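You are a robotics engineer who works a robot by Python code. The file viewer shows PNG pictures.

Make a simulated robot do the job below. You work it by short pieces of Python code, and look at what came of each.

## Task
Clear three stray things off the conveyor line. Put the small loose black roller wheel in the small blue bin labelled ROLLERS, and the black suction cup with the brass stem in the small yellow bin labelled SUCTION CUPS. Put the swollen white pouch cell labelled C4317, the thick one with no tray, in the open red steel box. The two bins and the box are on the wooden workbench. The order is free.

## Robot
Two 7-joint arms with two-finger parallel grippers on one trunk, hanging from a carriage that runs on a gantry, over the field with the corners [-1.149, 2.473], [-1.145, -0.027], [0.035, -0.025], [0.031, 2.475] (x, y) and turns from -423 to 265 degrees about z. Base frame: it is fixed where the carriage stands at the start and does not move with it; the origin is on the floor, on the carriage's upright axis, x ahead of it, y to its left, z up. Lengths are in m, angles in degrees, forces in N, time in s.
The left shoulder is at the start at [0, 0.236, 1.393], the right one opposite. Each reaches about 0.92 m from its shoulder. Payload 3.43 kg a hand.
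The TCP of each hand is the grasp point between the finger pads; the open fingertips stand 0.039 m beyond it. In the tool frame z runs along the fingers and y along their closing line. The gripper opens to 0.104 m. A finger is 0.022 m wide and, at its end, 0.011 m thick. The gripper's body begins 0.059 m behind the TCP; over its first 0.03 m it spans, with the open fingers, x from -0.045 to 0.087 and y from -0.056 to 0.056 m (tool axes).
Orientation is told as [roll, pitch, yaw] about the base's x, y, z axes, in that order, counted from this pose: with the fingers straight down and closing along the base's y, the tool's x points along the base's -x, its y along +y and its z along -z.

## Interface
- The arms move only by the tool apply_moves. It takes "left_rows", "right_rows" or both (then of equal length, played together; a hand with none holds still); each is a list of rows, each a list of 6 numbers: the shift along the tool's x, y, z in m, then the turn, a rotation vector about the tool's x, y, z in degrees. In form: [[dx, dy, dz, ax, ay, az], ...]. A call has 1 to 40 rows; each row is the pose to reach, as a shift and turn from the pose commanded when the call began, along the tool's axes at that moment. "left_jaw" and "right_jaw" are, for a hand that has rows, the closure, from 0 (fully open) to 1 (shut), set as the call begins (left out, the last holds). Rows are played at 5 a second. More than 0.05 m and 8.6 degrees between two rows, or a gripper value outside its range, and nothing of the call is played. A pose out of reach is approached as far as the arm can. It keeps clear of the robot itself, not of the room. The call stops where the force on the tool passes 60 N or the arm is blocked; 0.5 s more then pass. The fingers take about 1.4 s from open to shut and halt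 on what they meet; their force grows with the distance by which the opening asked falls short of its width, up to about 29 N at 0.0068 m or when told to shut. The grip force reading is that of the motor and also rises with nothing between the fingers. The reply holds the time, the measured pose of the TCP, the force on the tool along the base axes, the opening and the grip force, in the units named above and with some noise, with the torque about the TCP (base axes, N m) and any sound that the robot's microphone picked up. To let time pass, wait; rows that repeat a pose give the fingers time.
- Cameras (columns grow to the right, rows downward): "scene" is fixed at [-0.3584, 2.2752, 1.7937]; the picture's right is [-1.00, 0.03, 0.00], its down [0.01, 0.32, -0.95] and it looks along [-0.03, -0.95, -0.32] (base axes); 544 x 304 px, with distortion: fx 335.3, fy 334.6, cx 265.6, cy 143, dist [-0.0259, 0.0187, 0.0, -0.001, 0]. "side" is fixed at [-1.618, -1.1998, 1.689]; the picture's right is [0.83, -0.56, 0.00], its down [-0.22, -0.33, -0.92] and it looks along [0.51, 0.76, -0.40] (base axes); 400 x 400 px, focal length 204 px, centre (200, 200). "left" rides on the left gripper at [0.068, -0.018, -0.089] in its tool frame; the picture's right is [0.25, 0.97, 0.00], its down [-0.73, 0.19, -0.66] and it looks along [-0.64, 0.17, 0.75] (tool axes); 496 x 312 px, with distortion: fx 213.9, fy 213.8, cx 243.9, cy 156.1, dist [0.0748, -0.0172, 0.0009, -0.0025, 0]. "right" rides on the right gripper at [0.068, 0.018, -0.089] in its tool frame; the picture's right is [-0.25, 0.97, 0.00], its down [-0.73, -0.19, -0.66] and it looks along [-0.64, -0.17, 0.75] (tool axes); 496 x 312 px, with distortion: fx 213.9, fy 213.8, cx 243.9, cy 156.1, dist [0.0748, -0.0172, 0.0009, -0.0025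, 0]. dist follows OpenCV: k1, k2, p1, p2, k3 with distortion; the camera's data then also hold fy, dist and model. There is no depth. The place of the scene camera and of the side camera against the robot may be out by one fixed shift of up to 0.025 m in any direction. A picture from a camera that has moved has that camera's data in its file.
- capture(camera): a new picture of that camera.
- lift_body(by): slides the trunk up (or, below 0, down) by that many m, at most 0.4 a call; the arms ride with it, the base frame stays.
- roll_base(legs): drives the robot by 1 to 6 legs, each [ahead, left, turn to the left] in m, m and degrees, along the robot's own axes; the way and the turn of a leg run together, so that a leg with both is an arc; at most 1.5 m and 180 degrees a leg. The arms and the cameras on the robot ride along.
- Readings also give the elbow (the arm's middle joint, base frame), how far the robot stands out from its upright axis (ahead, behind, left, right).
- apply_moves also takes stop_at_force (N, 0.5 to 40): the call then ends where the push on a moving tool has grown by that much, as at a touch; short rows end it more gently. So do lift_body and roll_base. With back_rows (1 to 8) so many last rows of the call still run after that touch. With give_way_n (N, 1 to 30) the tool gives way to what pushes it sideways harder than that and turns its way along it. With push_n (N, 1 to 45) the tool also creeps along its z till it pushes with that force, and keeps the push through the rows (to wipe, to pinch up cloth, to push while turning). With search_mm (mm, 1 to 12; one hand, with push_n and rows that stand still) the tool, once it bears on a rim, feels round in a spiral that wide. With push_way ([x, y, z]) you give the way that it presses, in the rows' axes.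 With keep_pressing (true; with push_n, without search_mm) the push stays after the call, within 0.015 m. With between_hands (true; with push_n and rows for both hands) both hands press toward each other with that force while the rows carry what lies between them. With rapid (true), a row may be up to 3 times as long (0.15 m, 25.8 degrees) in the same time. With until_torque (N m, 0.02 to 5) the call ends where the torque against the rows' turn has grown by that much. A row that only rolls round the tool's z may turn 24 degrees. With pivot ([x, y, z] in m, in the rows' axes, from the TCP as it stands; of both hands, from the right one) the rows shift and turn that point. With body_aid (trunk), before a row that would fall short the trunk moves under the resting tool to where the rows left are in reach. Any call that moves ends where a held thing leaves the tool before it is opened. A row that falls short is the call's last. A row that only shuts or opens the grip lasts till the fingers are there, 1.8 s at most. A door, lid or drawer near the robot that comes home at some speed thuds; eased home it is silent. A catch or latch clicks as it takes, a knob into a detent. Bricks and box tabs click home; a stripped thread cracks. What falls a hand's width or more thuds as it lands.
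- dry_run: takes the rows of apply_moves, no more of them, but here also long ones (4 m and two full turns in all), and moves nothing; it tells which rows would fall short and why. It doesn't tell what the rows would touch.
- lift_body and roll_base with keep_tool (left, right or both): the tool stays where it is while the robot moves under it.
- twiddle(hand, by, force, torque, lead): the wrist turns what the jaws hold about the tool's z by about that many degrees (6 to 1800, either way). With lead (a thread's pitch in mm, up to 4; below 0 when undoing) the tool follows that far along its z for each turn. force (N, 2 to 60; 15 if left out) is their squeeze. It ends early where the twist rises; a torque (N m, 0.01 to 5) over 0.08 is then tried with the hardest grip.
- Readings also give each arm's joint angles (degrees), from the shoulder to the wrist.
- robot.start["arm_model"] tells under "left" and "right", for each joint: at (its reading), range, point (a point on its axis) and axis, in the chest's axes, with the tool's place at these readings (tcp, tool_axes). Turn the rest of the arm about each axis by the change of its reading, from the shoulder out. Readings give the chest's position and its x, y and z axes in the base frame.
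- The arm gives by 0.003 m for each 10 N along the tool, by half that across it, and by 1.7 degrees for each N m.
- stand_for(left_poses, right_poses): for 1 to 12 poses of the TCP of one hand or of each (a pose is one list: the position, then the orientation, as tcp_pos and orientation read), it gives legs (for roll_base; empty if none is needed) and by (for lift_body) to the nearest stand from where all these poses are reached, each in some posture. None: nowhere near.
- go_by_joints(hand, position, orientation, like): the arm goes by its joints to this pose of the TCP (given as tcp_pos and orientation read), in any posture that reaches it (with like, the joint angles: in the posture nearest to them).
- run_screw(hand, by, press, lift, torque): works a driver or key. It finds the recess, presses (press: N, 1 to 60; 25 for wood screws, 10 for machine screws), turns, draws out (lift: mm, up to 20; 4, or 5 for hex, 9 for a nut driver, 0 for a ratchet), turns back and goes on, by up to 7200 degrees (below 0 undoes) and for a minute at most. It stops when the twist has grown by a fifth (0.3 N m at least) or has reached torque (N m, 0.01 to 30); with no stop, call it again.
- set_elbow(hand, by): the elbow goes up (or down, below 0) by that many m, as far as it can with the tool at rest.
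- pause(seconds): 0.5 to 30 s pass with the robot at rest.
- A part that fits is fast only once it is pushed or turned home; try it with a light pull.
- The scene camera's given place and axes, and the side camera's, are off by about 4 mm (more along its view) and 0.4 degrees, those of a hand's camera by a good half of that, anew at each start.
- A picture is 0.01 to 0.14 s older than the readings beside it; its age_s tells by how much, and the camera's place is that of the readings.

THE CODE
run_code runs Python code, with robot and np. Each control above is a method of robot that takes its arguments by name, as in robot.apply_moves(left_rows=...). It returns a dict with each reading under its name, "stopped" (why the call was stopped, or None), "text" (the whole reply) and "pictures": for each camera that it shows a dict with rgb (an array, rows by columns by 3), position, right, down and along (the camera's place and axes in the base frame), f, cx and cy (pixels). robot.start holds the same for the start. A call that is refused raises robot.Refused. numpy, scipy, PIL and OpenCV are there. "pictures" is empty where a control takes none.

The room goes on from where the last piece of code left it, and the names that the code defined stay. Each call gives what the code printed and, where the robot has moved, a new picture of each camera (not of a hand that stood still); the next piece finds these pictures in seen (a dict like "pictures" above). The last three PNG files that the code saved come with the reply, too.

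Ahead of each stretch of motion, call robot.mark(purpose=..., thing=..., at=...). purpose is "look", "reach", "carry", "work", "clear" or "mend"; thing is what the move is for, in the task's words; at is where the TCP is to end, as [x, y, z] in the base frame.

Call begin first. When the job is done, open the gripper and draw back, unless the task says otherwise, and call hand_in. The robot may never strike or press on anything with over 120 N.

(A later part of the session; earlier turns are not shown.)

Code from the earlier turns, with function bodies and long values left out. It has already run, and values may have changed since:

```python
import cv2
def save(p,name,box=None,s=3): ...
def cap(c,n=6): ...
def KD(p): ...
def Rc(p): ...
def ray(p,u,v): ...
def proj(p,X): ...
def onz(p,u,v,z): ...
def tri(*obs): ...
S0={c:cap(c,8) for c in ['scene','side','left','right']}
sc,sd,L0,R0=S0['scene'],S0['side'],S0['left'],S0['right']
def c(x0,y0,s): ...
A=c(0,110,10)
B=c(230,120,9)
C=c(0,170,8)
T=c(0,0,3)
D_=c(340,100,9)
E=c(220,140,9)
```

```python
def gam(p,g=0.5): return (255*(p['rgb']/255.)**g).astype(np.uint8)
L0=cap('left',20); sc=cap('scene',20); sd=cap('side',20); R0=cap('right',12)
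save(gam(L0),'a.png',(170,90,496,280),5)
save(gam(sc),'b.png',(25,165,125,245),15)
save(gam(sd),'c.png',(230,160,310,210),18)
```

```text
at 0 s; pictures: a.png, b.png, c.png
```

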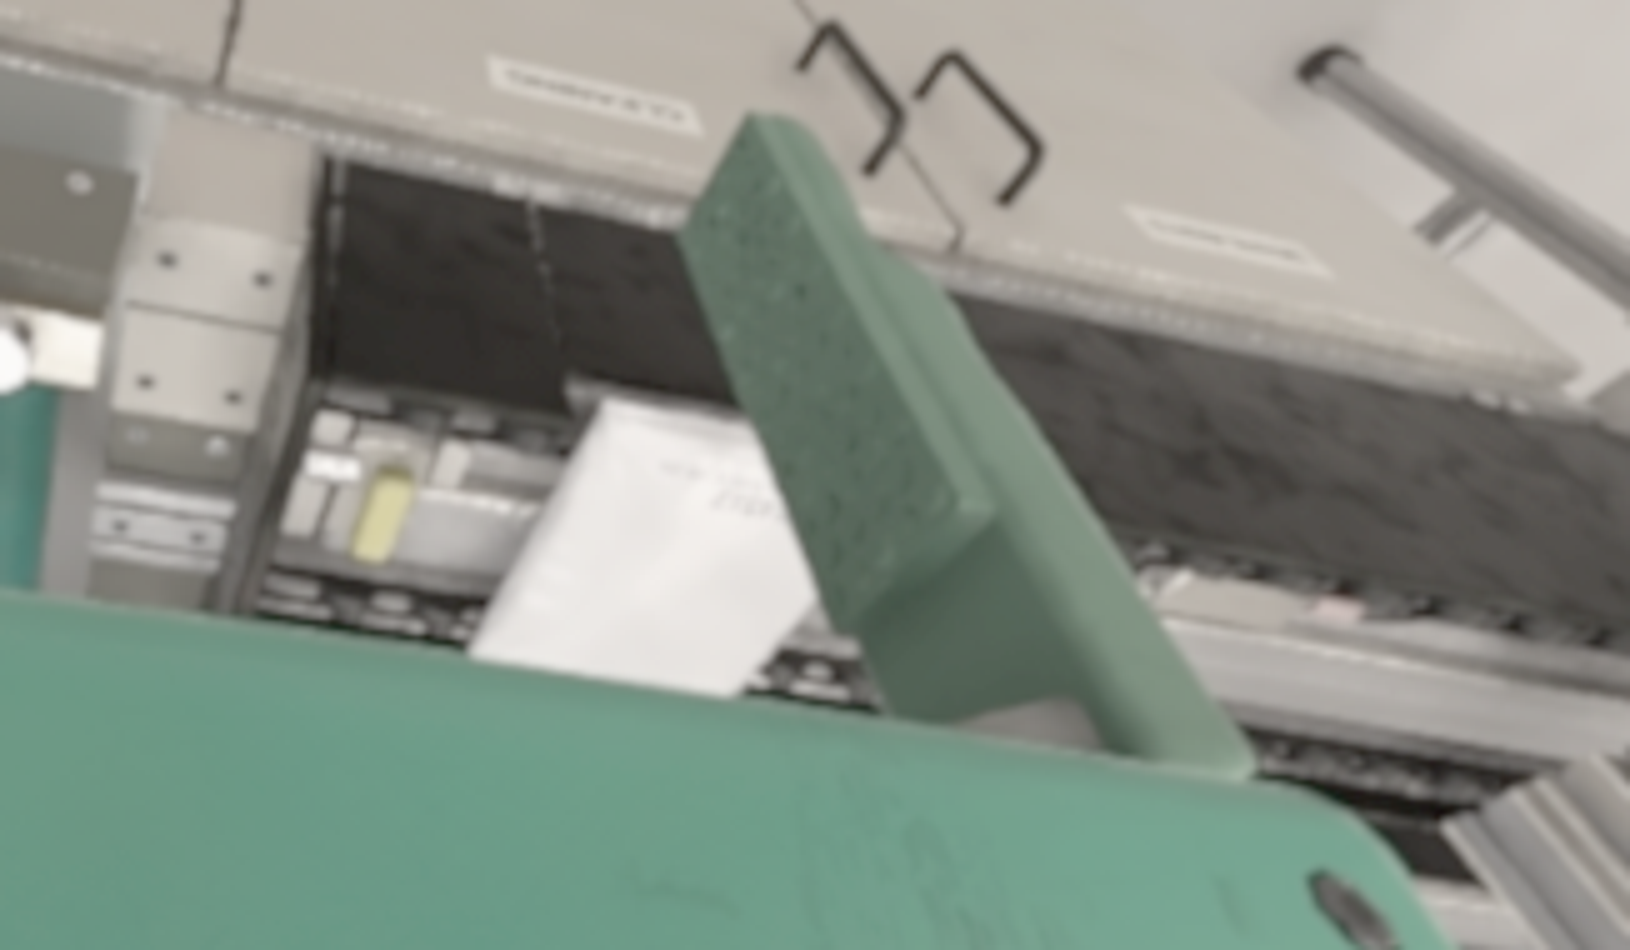

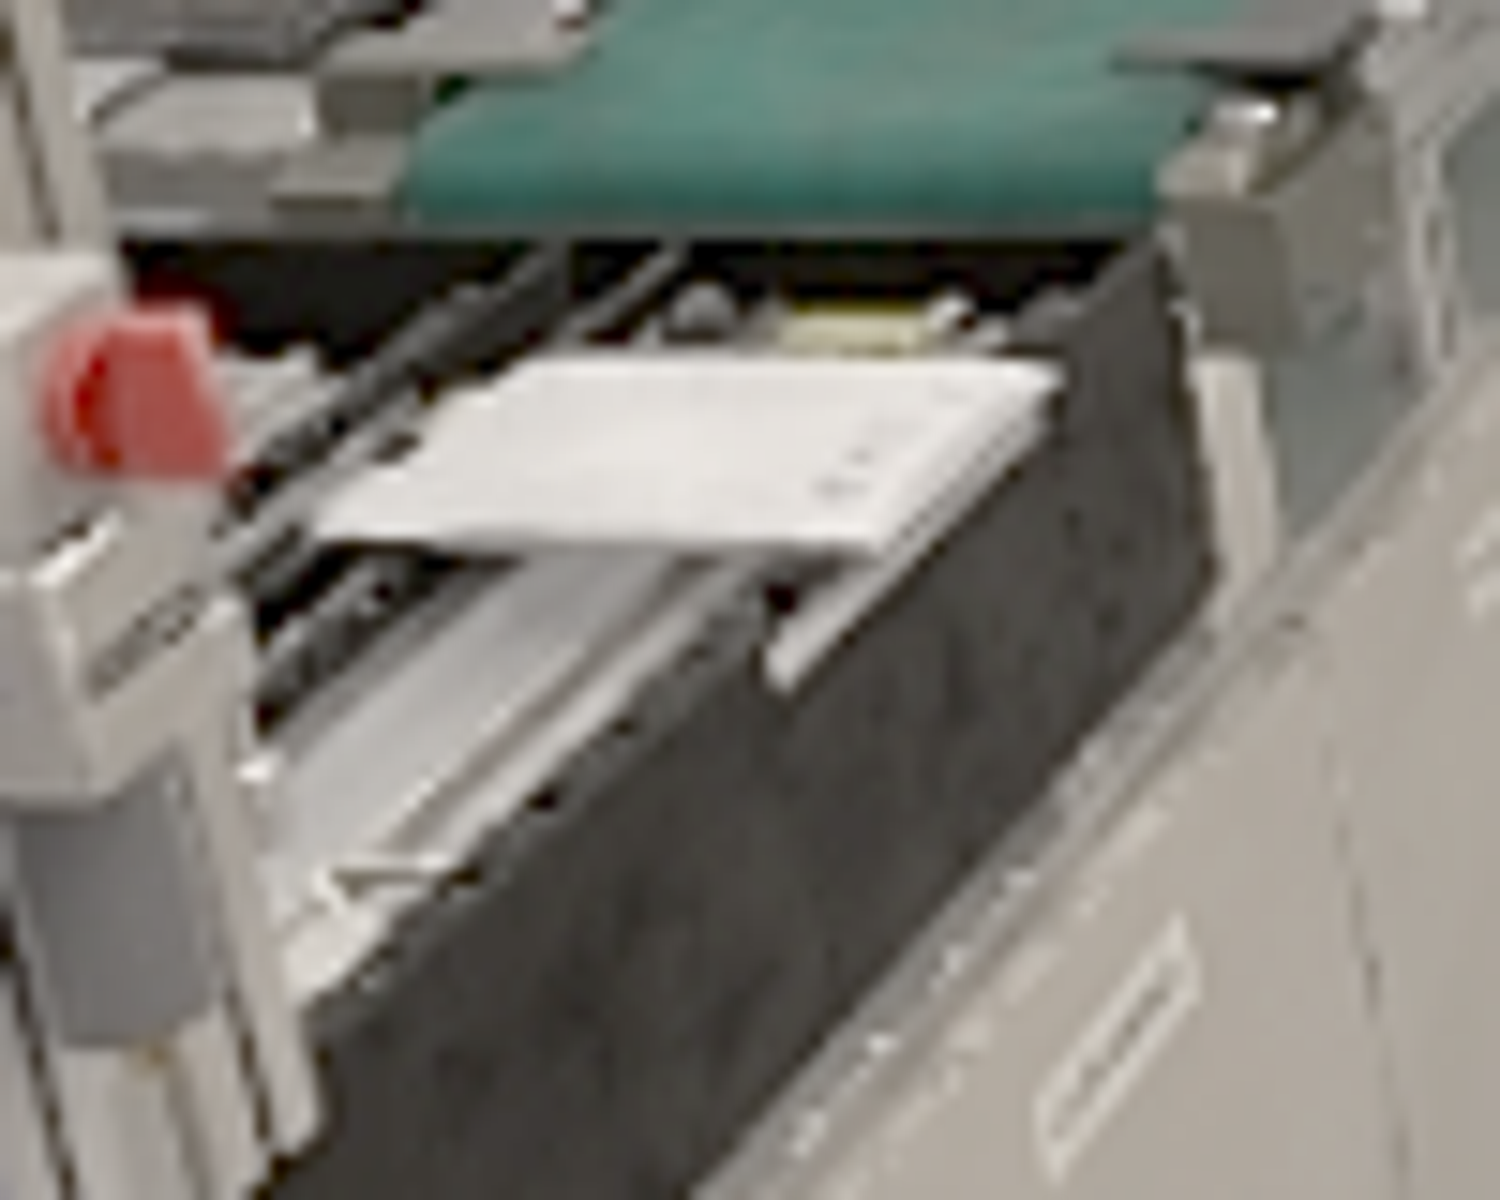

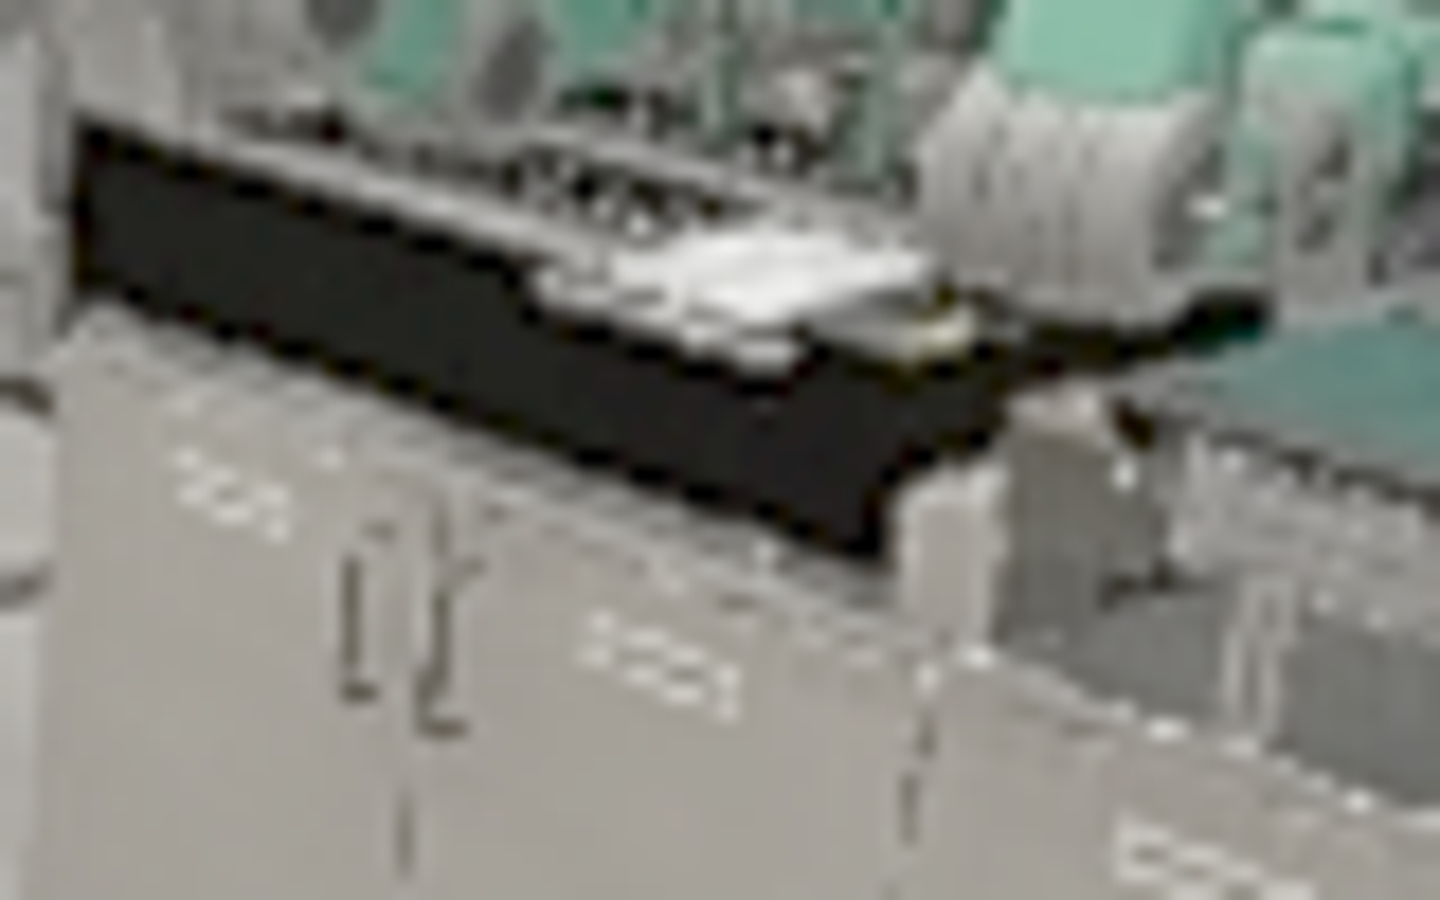

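```python
from scipy.spatial.transform import Rotation as Rot, Slerp
from scipy.optimize import least_squares
RZ=np.diag([-1.,1,-1])
def o2R(o): return Rot.from_euler('xyz',o,degrees=True).as_matrix()@RZ
def R2o(R): return Rot.from_matrix(R@RZ).as_euler('xyz',degrees=True)
last=robot.start
def pose(h,r=None):
    r=r or last
    return np.array(r[h+'_tcp_pos']),o2R(r[h+'_orientation'])
def torows(p0,R0_,poses):
    return [list(map(float,np.r_[R0_.T@(p-p0),Rot.from_matrix(R0_.T@R).as_rotvec(degrees=True)])) for p,R in poses]
AM=robot.start['arm_model']
def fk(h,q):
    m=AM[h];R=np.eye(3);t=np.zeros(3);pts=[]
    for i in range(7):
        p=np.array(m['point'][i]);a=np.array(m['axis'][i]);a=a/np.linalg.norm(a)
        pts.append(R@p+t)
        Ri=Rot.from_rotvec(a*np.radians(q[i]-m['at'][i])).as_matrix()
        t=R@(p-Ri@p)+t;R=R@Ri
    return R@np.array(m['tcp'])+t,R@np.array(m['tool_axes']).T,np.array(pts)
def show(r,hs=('left','right')):
    print('stopped:',r['stopped'],'t',r['clock'],'base',r['robot x, y, heading'],'chest',r['chest position'],'out',r['stands out'])
    for h in hs: print(h,r[h+'_tcp_pos'],r[h+'_orientation'],'F',r[h+'_contact_force'],'M',r[h+'_moment'],'w',r[h+'_gripper_width'],r[h+'_grasp_force'],'q',r[h+'_joint angles'],'el',r[h+'_elbow'])
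    for k in r:
        if 'sound' in k or 'hear' in k: print(k,r[k])
for t in (30,35,40):
    Rl=o2R([0,-t,-18]);Rr=o2R([0,-t,-6])
    pl=np.array([0.80,-0.03,0.905])-Rl[:,2]*0.028; pr=np.array([0.84,-0.33,0.918])-Rr[:,2]*0.03
    r=robot.stand_for(left_poses=[list(pl)+[0,-t,-18]],right_poses=[list(pr)+[0,-t,-6]]);print(t,r['text'])
    r=robot.dry_run(left_rows=torows(*pose('left'),[(pl,Rl)]),right_rows=torows(*pose('right'),[(pr,Rr)]));print(r['text'])
```

```text
30 legs: None
by: None
left hand would fall short: row 1 (row 1: joint 5 at its end (1 is at the shoulder); short by 0.083 m and 6.0 degrees; no clear posture reaches the last pose from here; with body_aid the robot looks for a place from which the rows are in reach)
right hand would fall short: row 1 (row 1: joint 5 at its end (1 is at the shoulder); short by 0.08 m and 5.0 degrees; no clear posture reaches the last pose from here; with body_aid the robot looks for a place from which the rows are in reach)
35 legs: None
by: None
left hand would fall short: row 1 (row 1: joint 5 at its end (1 is at the shoulder); short by 0.074 m and 6.0 degrees; the last pose is in reach with the trunk moved by -0.25 m; with body_aid the robot looks for a place from which the rows are in reach)
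right hand would fall short: row 1 (row 1: joint 5 at its end (1 is at the shoulder); short by 0.068 m and 5.0 degrees; the last pose is in reach with the trunk moved by -0.25 m; with body_aid the robot looks for a place from which the rows are in reach)
40 legs: [[0.0321, -0.0252, 0.0]]
by: -0.3
left hand would fall short: row 1 (row 1: joint 5 at its end (1 is at the shoulder); short by 0.076 m and 7.0 degrees; the last pose is in reach with the trunk moved by -0.15 m; with body_aid the robot looks for a place from which the rows are in reach)
right hand would fall short: row 1 (row 1: joint 5 at its end (1 is at the shoulder); short by 0.066 m and 6.0 degrees; the last pose is in reach with the trunk moved by -0.15 m; with body_aid the robot looks for a place from which the rows are in reach)
at 0 s; pictures: scene, side
```

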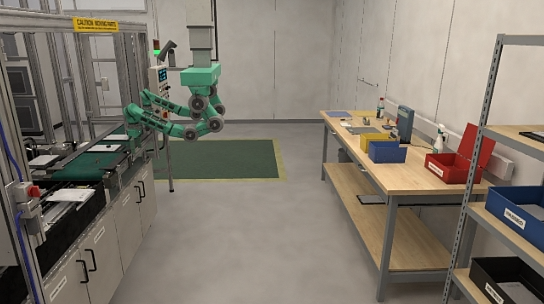

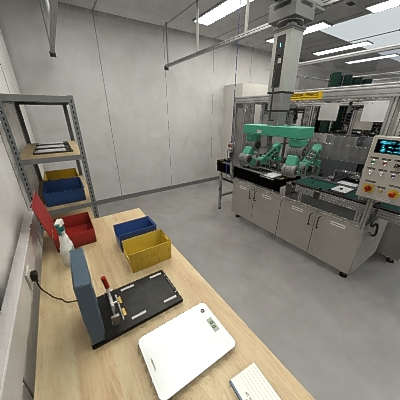

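```python
def ik(h,p,R,chest,yaw=0,q0=None,w=1e-5):
    Rb=Rot.from_euler('z',yaw,degrees=True).as_matrix()
    pc=Rb.T@(np.array(p)-chest);Rcx=Rb.T@R
    rg=np.array(AM[h]['range']);q0=np.clip(np.array(q0 if q0 is not None else last[h+'_joint angles'],float),rg[:,0]+.1,rg[:,1]-.1)
    def f(q):
        a,b,_=fk(h,q);return np.r_[a-pc,0.3*Rot.from_matrix(b@Rcx.T).as_rotvec(),w*(q-q0)]
    s=least_squares(f,q0,bounds=(rg[:,0],rg[:,1]),x_scale=50)
    return s.x,np.linalg.norm(s.fun[:6]),(Rb@fk(h,s.x)[2].T).T+chest
for t in (30,35,40):
  for dz in (-0.15,-0.2,-0.25,-0.3):
    ch=np.array([0.032,-0.02,1.3945+dz])
    Rl=o2R([0,-t,-18]);Rr=o2R([0,-t,-6])
    pl=np.array([0.80,-0.03,0.905])-Rl[:,2]*0.028; pr=np.array([0.84,-0.33,0.918])-Rr[:,2]*0.03
    a=ik('left',pl,Rl,ch);b=ik('right',pr,Rr,ch)
    print(t,dz,a[0].round(0),round(a[1],4),b[0].round(0),round(b[1],4),b[2][3])
```

```text
30 -0.15 [-18.  63.   6.  23. 160.  72. 160.] 0.0 [  5.  65.   6.  21. 159.  72. 161.] 0.0 [ 0.3426 -0.2836  1.1589]
30 -0.2 [-18.  61.  12.  24. 158.  80. 157.] 0.0 [  5.  64.  12.  22. 157.  80. 158.] 0.0 [ 0.3416 -0.2835  1.1194]
30 -0.25 [-18.  62.  15.  25. 155.  86. 155.] 0.0 [  5.  66.  15.  22. 155.  86. 156.] 0.0 [ 0.3438 -0.2837  1.0876]
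30 -0.3 [-18.  66.  15.  25. 153.  91. 153.] 0.0 [  5.  70.  14.  22. 153.  91. 154.] 0.0 [ 0.3476 -0.2841  1.062 ]
35 -0.15 [-18.  51.  17.  27. 161.  69. 161.] 0.0 [  5.  52.  18.  24. 160.  70. 162.] 0.0 [ 0.3237 -0.2818  1.1274]
35 -0.2 [-18.  50.  21.  28. 159.  76. 158.] 0.0 [  5.  52.  23.  25. 158.  77. 159.] 0.0 [ 0.3246 -0.2819  1.0905]
35 -0.25 [-18.  52.  24.  29. 156.  83. 156.] 0.0 [  5.  55.  25.  25. 156.  83. 157.] 0.0 [ 0.3283 -0.2822  1.0587]
35 -0.3 [-18.  56.  25.  29. 154.  88. 154.] 0.0 [  5.  59.  25.  25. 154.  88. 155.] 0.0 [ 0.3336 -0.2827  1.0315]
40 -0.15 [-18.  43.  23.  30. 163.  65. 162.] 0.0 [  5.  44.  26.  27. 161.  65. 163.] 0.0 [ 0.3067 -0.2802  1.105 ]
40 -0.2 [-18.  42.  27.  31. 160.  72. 160.] 0.0 [  5.  44.  30.  28. 159.  72. 161.] 0.0 [ 0.3086 -0.2804  1.0683]
40 -0.25 [-18.  44.  30.  32. 158.  78. 157.] 0.0 [  5.  46.  32.  28. 157.  78. 159.] 0.0 [ 0.3132 -0.2808  1.0358]
40 -0.3 [-18.  48.  31.  32. 156.  84. 155.] 0.0 [  5.  50.  33.  28. 155.  84. 157.] 0.0 [ 0.3196 -0.2813  1.0073]
at 0 s; pictures: none, as the robot has not moved
```

```python
from scipy.interpolate import CubicSpline
def path(p0,R0_,vias,n=None,vmax=0.042,amax=7.5,ease=True):
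    # vias: list of (p,R); smooth path, eased
    ps=np.array([p0]+[v[0] for v in vias]);Rs=Rot.from_matrix([R0_]+[v[1] for v in vias])
    d=np.maximum(np.linalg.norm(np.diff(ps,axis=0),axis=1)/vmax,np.degrees((Rs[1:]*Rs[:-1].inv()).magnitude())/amax)+1e-6
    s=np.r_[0,np.cumsum(d)]
    if n is None: n=max(2,int(np.ceil(s[-1]*(1.3 if ease else 1.02))))
    u=np.arange(1,n+1)/n
    if ease:
        a=0.2;v=1/(1-a)
        u=np.where(u<a,v*u*u/(2*a),np.where(u>1-a,1-v*(1-u)**2/(2*a),v*(u-a/2)))
    u=np.clip(u*s[-1],0,s[-1])
    from scipy.interpolate import PchipInterpolator
    P_=PchipInterpolator(s,ps)(u);Q=Slerp(s,Rs)(u).as_matrix()
    return list(zip(P_,Q))
def plan(left=None,right=None,n=None,**k):
    H={h:v for h,v in (('left',left),('right',right)) if v}
    if n is None: n=max(len(path(*pose(h),v,**k)) for h,v in H.items())
    return {h+'_rows':torows(*pose(h),path(*pose(h),v,n=n,**k)) for h,v in H.items()}
def do(rows,**k):
    global last
    last=robot.apply_moves(**rows,**k);show(last);return last
cup=np.array([0.80,-0.03,0.905]);rol=np.array([0.84,-0.33,0.918])
Rl=o2R([0,-32,-18]);Rr=o2R([0,-32,-6])
pl=cup-Rl[:,2]*0.028+[-0.035,0.011,0.28];pr=rol-Rr[:,2]*0.03+[-0.035,0.004,0.27]
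robot.mark(purpose='reach',thing='black suction cup and black roller wheel',at=list(pl))
last=robot.roll_base(legs=[[0.032,-0.02,0]]);show(last)
rows=plan(left=[(pl,Rl)],right=[(pr,Rr)]);t=robot.dry_run(**rows)['text'];print(t)
if 'short' not in t: do(rows,left_jaw=0.4,right_jaw=0.4)
```

```text
stopped: None t 1.1 base [0.033, -0.0178, -0.3] chest [0.0324, -0.0204, 1.3943] out [0.506, 0.169, 0.313, 0.317]
left [0.4393, 0.2274, 1.1268] [0.0, 0.0, -0.1] F [-0.2, -0.1, 0.9] M [0.01, 0.03, 0.04] w 0.104 0.1 q [1.6, -36.0, 89.5, 64.6, 105.8, 163.9, 104.2] el [0.0924, 0.2164, 1.196]
right [0.4764, -0.1892, 1.1514] [-0.1, 0.0, -0.1] F [0.2, -0.2, -0.4] M [0.0, 0.04, 0.01] w 0.1039 0.1 q [-8.6, -23.4, 92.1, 49.3, 105.8, 163.9, 114.4] el [0.1292, -0.2412, 1.2201]
every row is in reach
stopped: None t 4.2 base [0.033, -0.0179, -0.3] chest [0.0305, -0.0191, 1.3919] out [0.788, 0.096, 0.325, 0.359]
left [0.752, -0.0125, 1.2073] [-0.2, -32.0, -17.8] F [-0.7, 1.4, 0.9] M [0.02, 0.02, -0.04] w 0.0626 0.0 q [-17.5, 45.2, 31.0, 37.1, 150.5, 97.6, 150.1] el [0.2981, 0.1314, 1.2739]
right [0.7887, -0.3244, 1.2125] [0.4, -32.0, -5.9] F [0.2, 0.0, -0.5] M [0.0, 0.01, 0.0] w 0.0627 0.1 q [5.1, 47.0, 32.4, 32.6, 150.9, 95.9, 151.7] el [0.3138, -0.2819, 1.2864]
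at 4 s; pictures: scene, right, left, side
```

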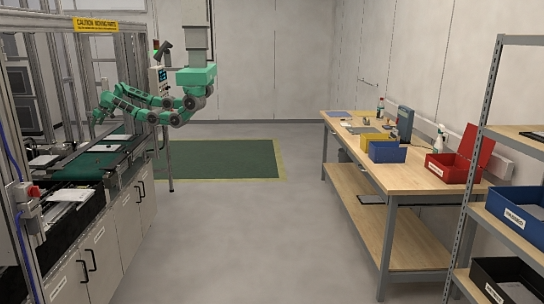

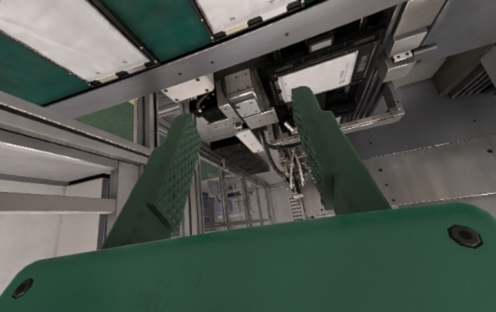

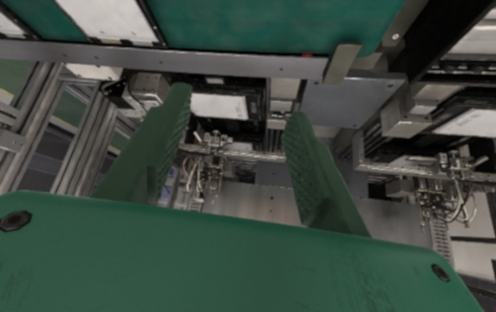

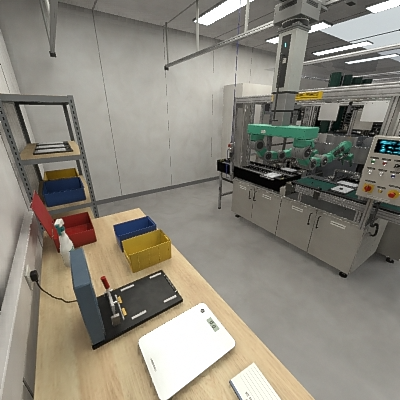

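```python
L1=cap('left');R1=cap('right');sc1=cap('scene');sd1=cap('side')
robot.mark(purpose='reach',thing='black suction cup and black roller wheel',at=[0.752,-0.0125,0.997])
last=robot.lift_body(by=-0.21);show(last)
L2=cap('left');R2=cap('right')
save(L2,'a.png',s=3);save(R2,'b.png',s=3)
print(proj(L2,cup)*3,proj(R2,rol)*3)
```

```text
stopped: None t 7.2 base [0.0331, -0.0179, -0.3] chest [0.0315, -0.0201, 1.184] out [0.788, 0.096, 0.325, 0.359]
left [0.7512, -0.0118, 0.9984] [-0.2, -32.1, -17.6] F [0.2, 0.0, -0.6] M [0.01, -0.01, 0.0] w 0.0626 0.1 q [-17.5, 44.8, 31.4, 36.9, 150.7, 97.2, 150.2] el [0.2963, 0.1305, 1.067]
right [0.7895, -0.3235, 1.004] [0.4, -32.2, -5.9] F [1.0, 0.2, 0.2] M [-0.01, -0.02, 0.03] w 0.0627 0.1 q [5.1, 47.3, 30.3, 34.9, 150.7, 96.4, 151.5] el [0.3153, -0.2806, 1.0747]
[[729.6565 193.2772]] [[726.1524 209.9693]]
at 7 s; pictures: scene, right, left, side, a.png, b.png
```

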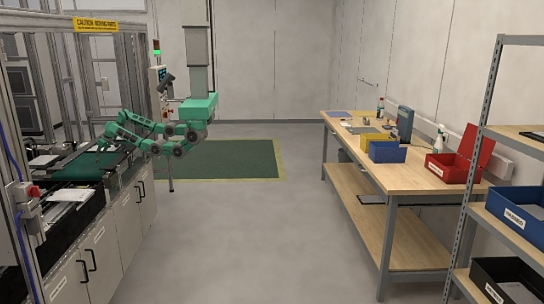

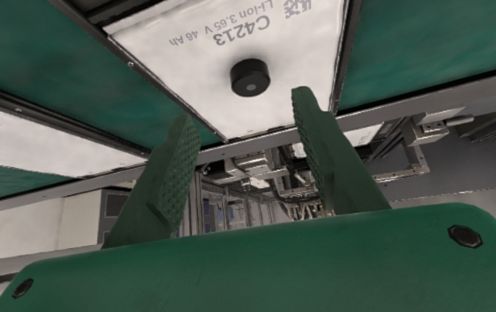

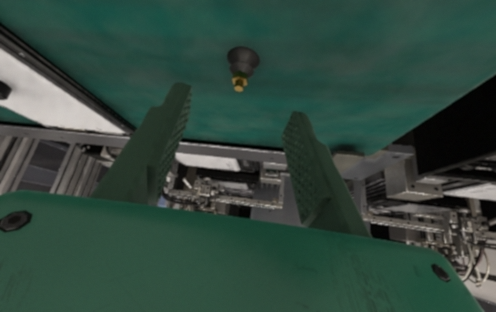

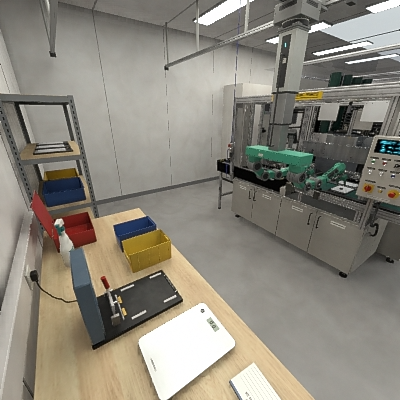

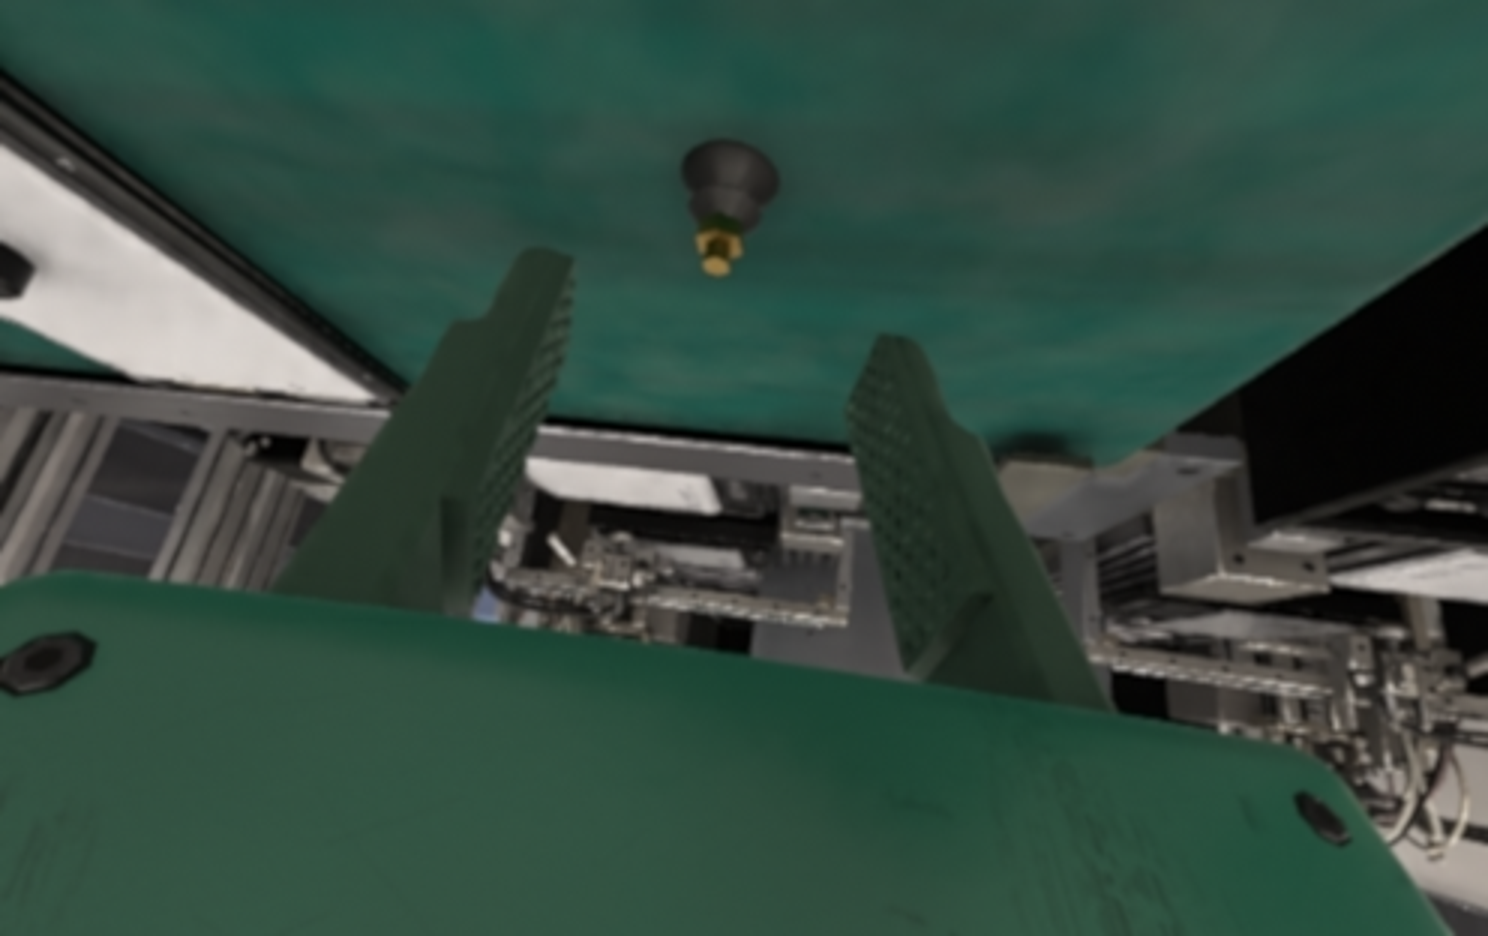

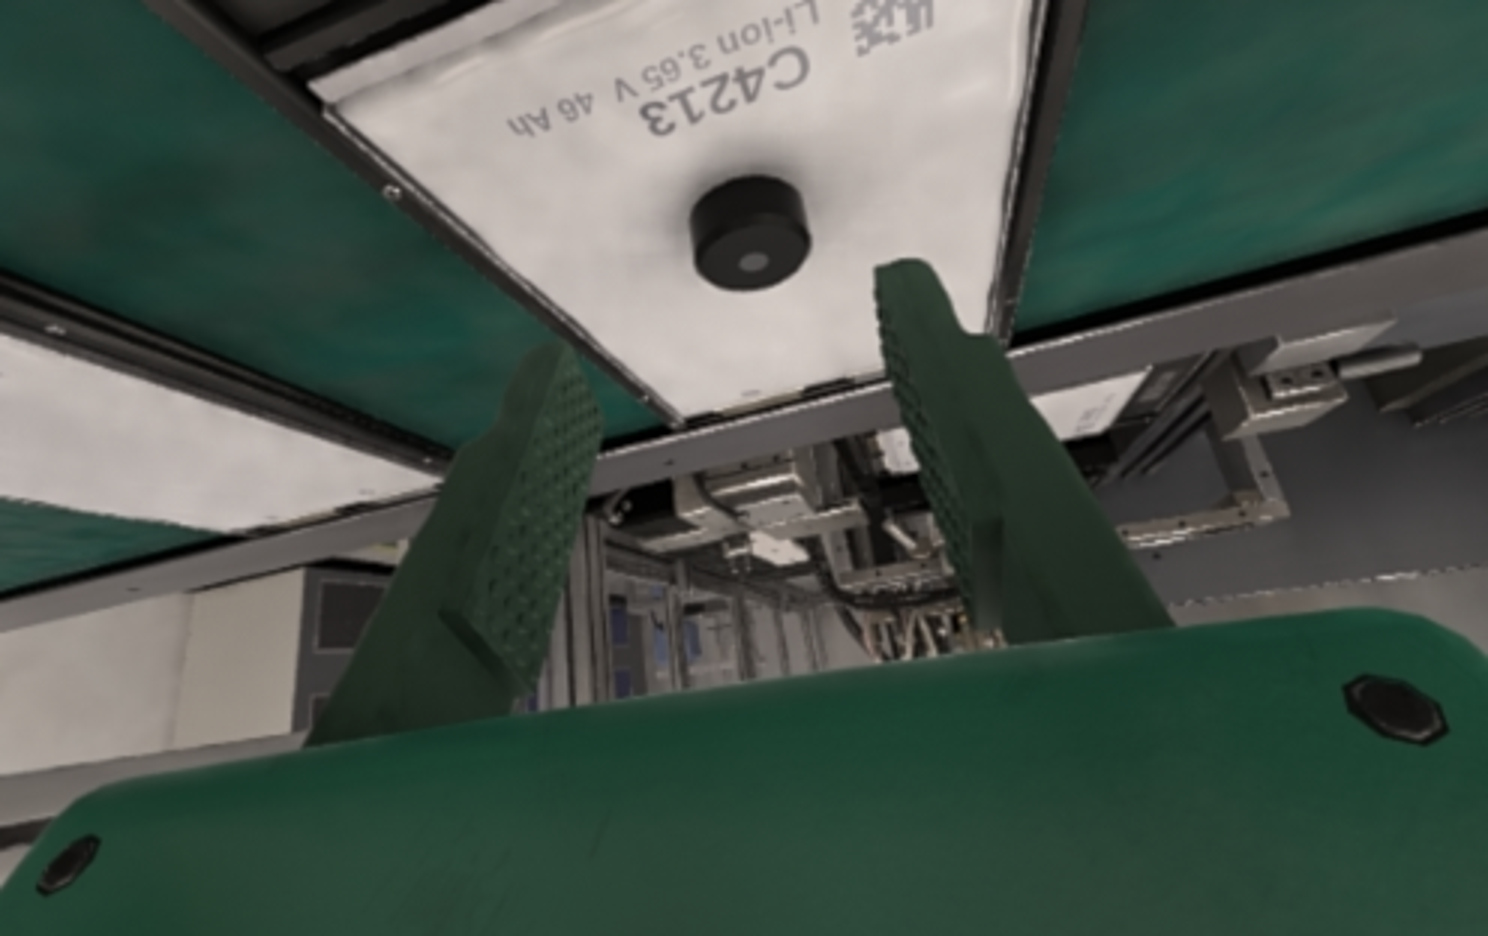

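```python
F=c(160,150,7)
print('cup top',tri((L2,*T(716,265)),(R0,*F(1292,307))))
print('cup base',tri((L2,*T(730,176)),(R0,*F(1258,236))))
print('roller top',tri((R2,*T(752,261)),(R0,*F(450,502))))
print('corner',tri((R2,*T(305,85)),(R0,*F(192,375))))
print('corner far',tri((R2,*T(683,422)),(L2,*T(135,378))))
save(L1,'a.png',(0,0,260,100),6);save(R1,'b.png',(60,0,320,100),6)
sc2=cap('scene');sd2=cap('side')
save(sc2,'c.png',(75,110,155,180),18)
```

```text
cup top (array([ 0.8021, -0.0314,  0.9282]), [0.000600114354959532, 0.000600114354959559])
cup base (array([ 0.8018, -0.0317,  0.898 ]), [0.0008832671399154349, 0.000883267139915106])
roller top (array([ 0.8441, -0.3269,  0.9305]), [0.002283145263925279, 0.0022831452639251637])
corner (array([ 0.7727, -0.4037,  0.9075]), [0.000458828329742606, 0.0004588283297426437])
corner far (array([ 0.9733, -0.4003,  0.9174]), [0.002184806351331632, 0.002184806351331735])
at 7 s; pictures: a.png, b.png, c.png
```

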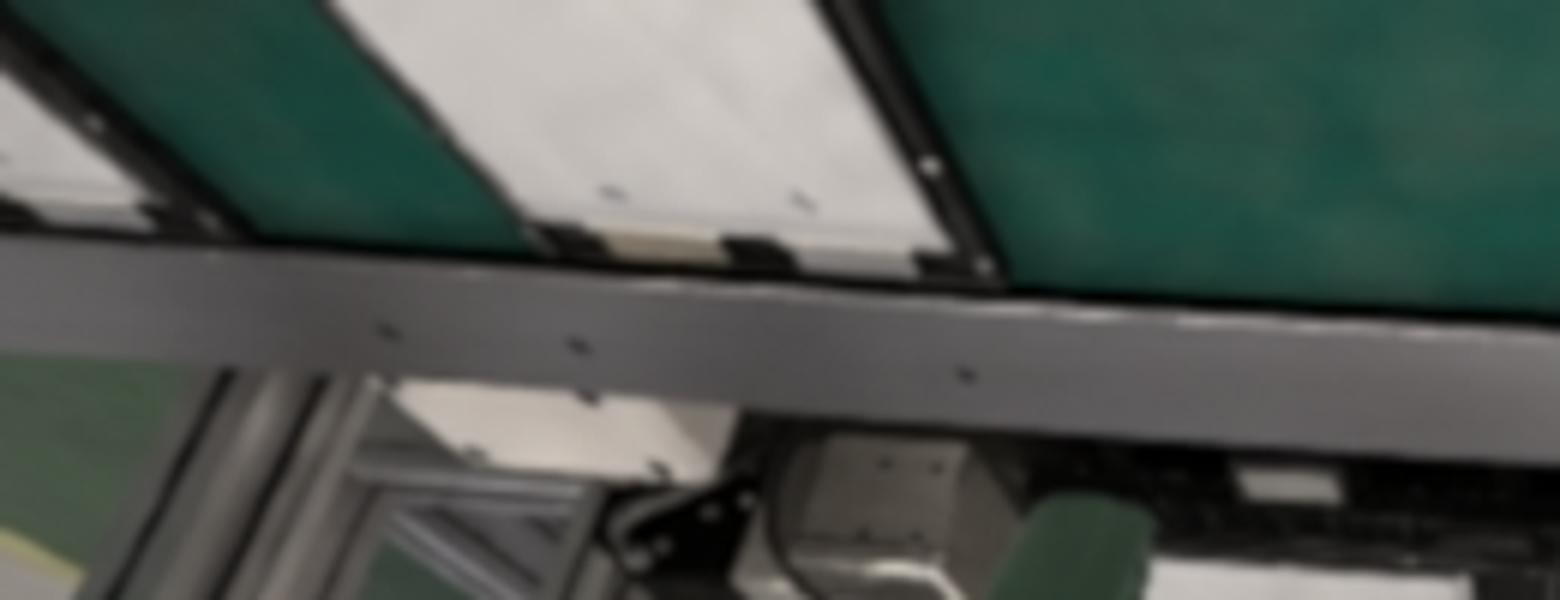

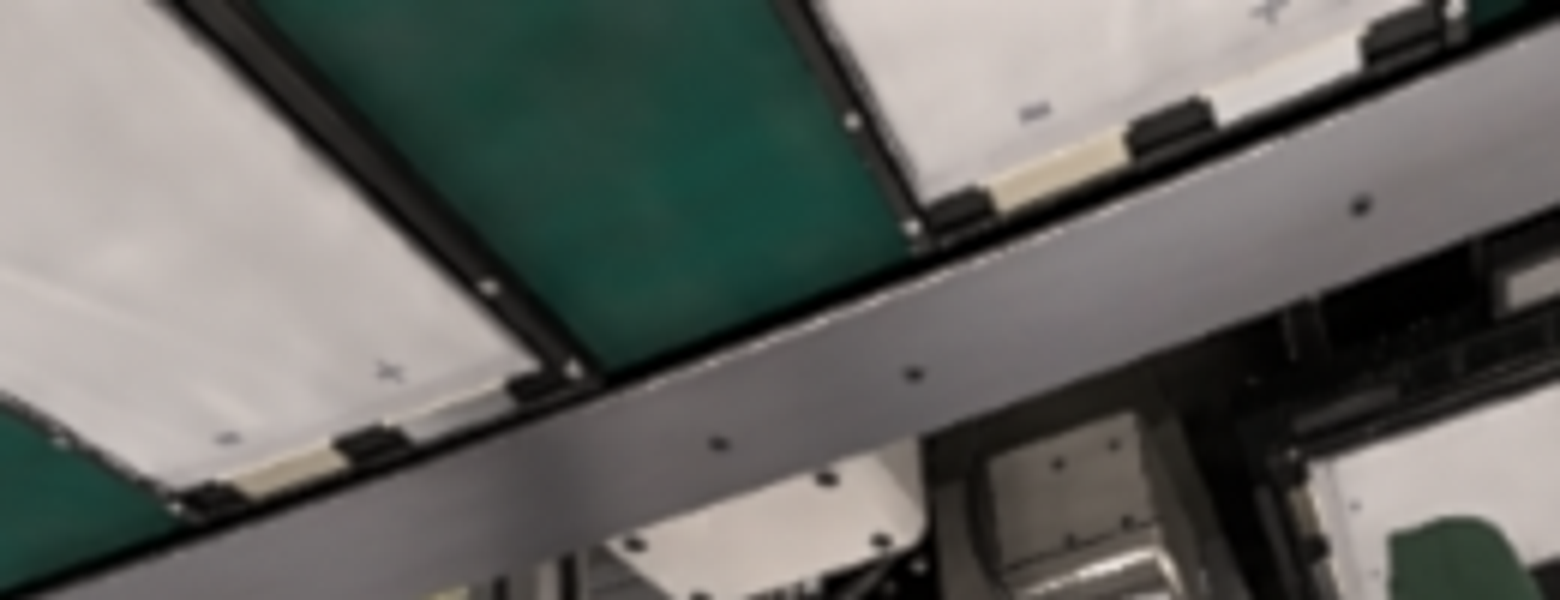

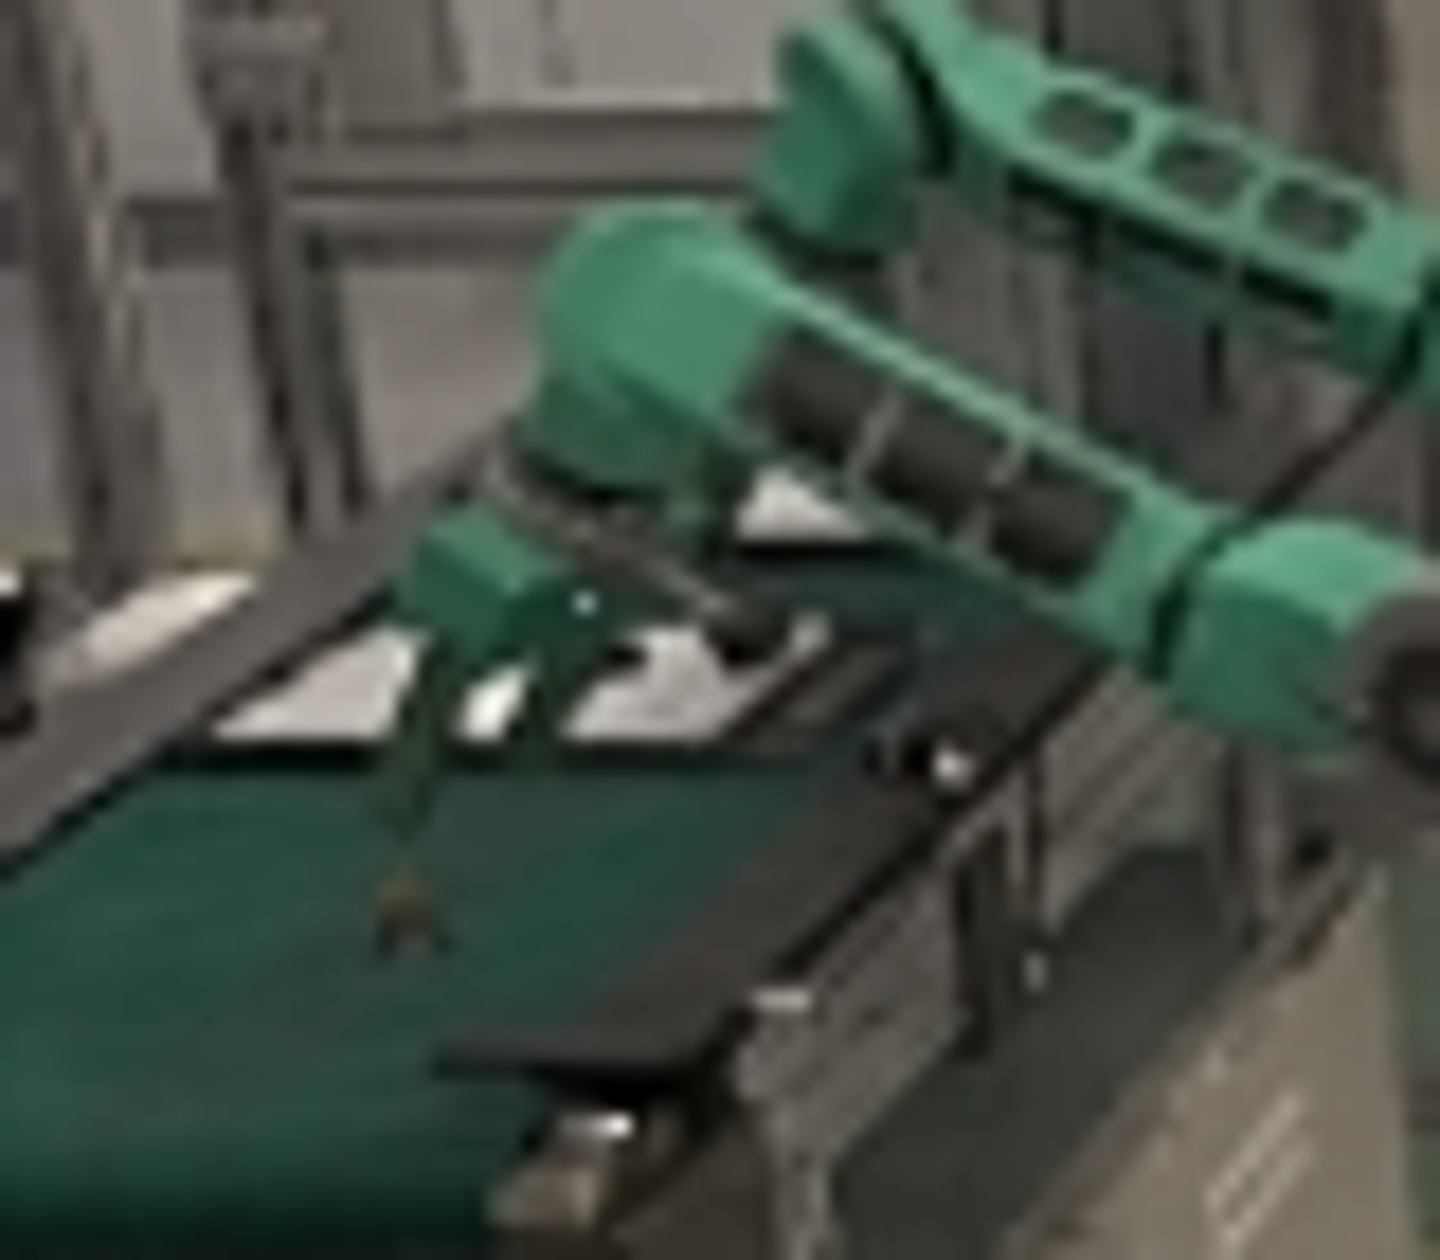

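```python
G=c(0,0,6);H=c(60,0,6)
print('minus',tri((R1,*H(1035,110)),(R2,*T(752,393))),tri((R1,*H(1035,110)),(R2,*T(752,393)),(L1,*G(613,192))))
print('screw',tri((R1,*H(852,121)),(R2,*T(645,398))))
print('screw2',tri((R1,*H(489,287)),(R2,*T(428,460)),(L1,*G(94,122))))
print('plus2',tri((R1,*H(390,371)),(R2,*T(366,492))))
print('screwL',tri((L1,*G(931,164)),(L2,*T(370,378))))
print('hole',tri((R1,*H(913,374)),(R2,*T(670,462)),(L1,*G(578,346))))
for z in (0.925,0.928,0.931): print(z,onz(R2,*T(752,261),z),np.linalg.norm(onz(R2,*T(693,262),z)-onz(R2,*T(811,243),z)))
for z in (0.912,0.915,0.918): print(z,onz(R2,*T(750,175),z))
print(np.linalg.norm(onz(L2,*T(682,170),.898)-onz(L2,*T(780,182),.898)),np.linalg.norm(onz(L2,*T(689,200),.91)-onz(L2,*T(762,210),.91)))
# finger corners check
for h,p in (('left',L2),('right',R2)):
    P_,R_=pose(h);w=last[h+'_gripper_width']/2
    print(h,(proj(p,[P_+R_@np.array([x,y,0.039]) for y in(-w,w) for x in (0.011,-0.011)])+.5)*3)
save(L2,'a.png',(170,30,320,150),9);save(R2,'b.png',(170,40,320,160),9)
```

```text
minus (array([ 0.9576, -0.3578,  0.9213]), [0.000497707166839236, 0.0004977071668391846]) (array([ 0.9607, -0.358 ,  0.9182]), [0.00039204593737883107, 0.0018406358677305356, 0.0015389738761633755])
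screw (array([ 0.9441, -0.4063,  0.9159]), [0.00017047982873599828, 0.0001704798287360037])
screw2 (array([ 0.9501, -0.5333,  0.9137]), [0.000340954949096098, 0.001099087560929166, 0.001250356044680137])
plus2 (array([ 0.9581, -0.5799,  0.9201]), [0.0005647074693914215, 0.0005647074693912707])
screwL (array([ 0.9491, -0.2426,  0.9106]), [0.000520666394256734, 0.0005206663942567039])
hole (array([ 1.0372, -0.434 ,  0.9144]), [0.0003246076932941874, 0.0012050071910062862, 0.001183789890337767])
0.925 [ 0.8558 -0.3284  0.925 ] 0.03593042454314189
0.928 [ 0.8515 -0.3276  0.928 ] 0.03502915971346447
0.931 [ 0.8473 -0.3269  0.931 ] 0.03412789488378698
0.912 [ 0.8363 -0.3212  0.912 ]
0.915 [ 0.8329 -0.3206  0.915 ]
0.918 [ 0.8296 -0.3201  0.918 ]
0.029261835707956735 0.021217782836182683
left [[596.7309 244.3746]
 [585.9023 338.8189]
 [885.3801 316.4946]
 [848.1465 397.493 ]]
right [[584.811  309.172 ]
 [622.2739 391.3619]
 [875.2394 236.3952]
 [885.9206 332.0884]]
at 7 s; pictures: a.png, b.png
```

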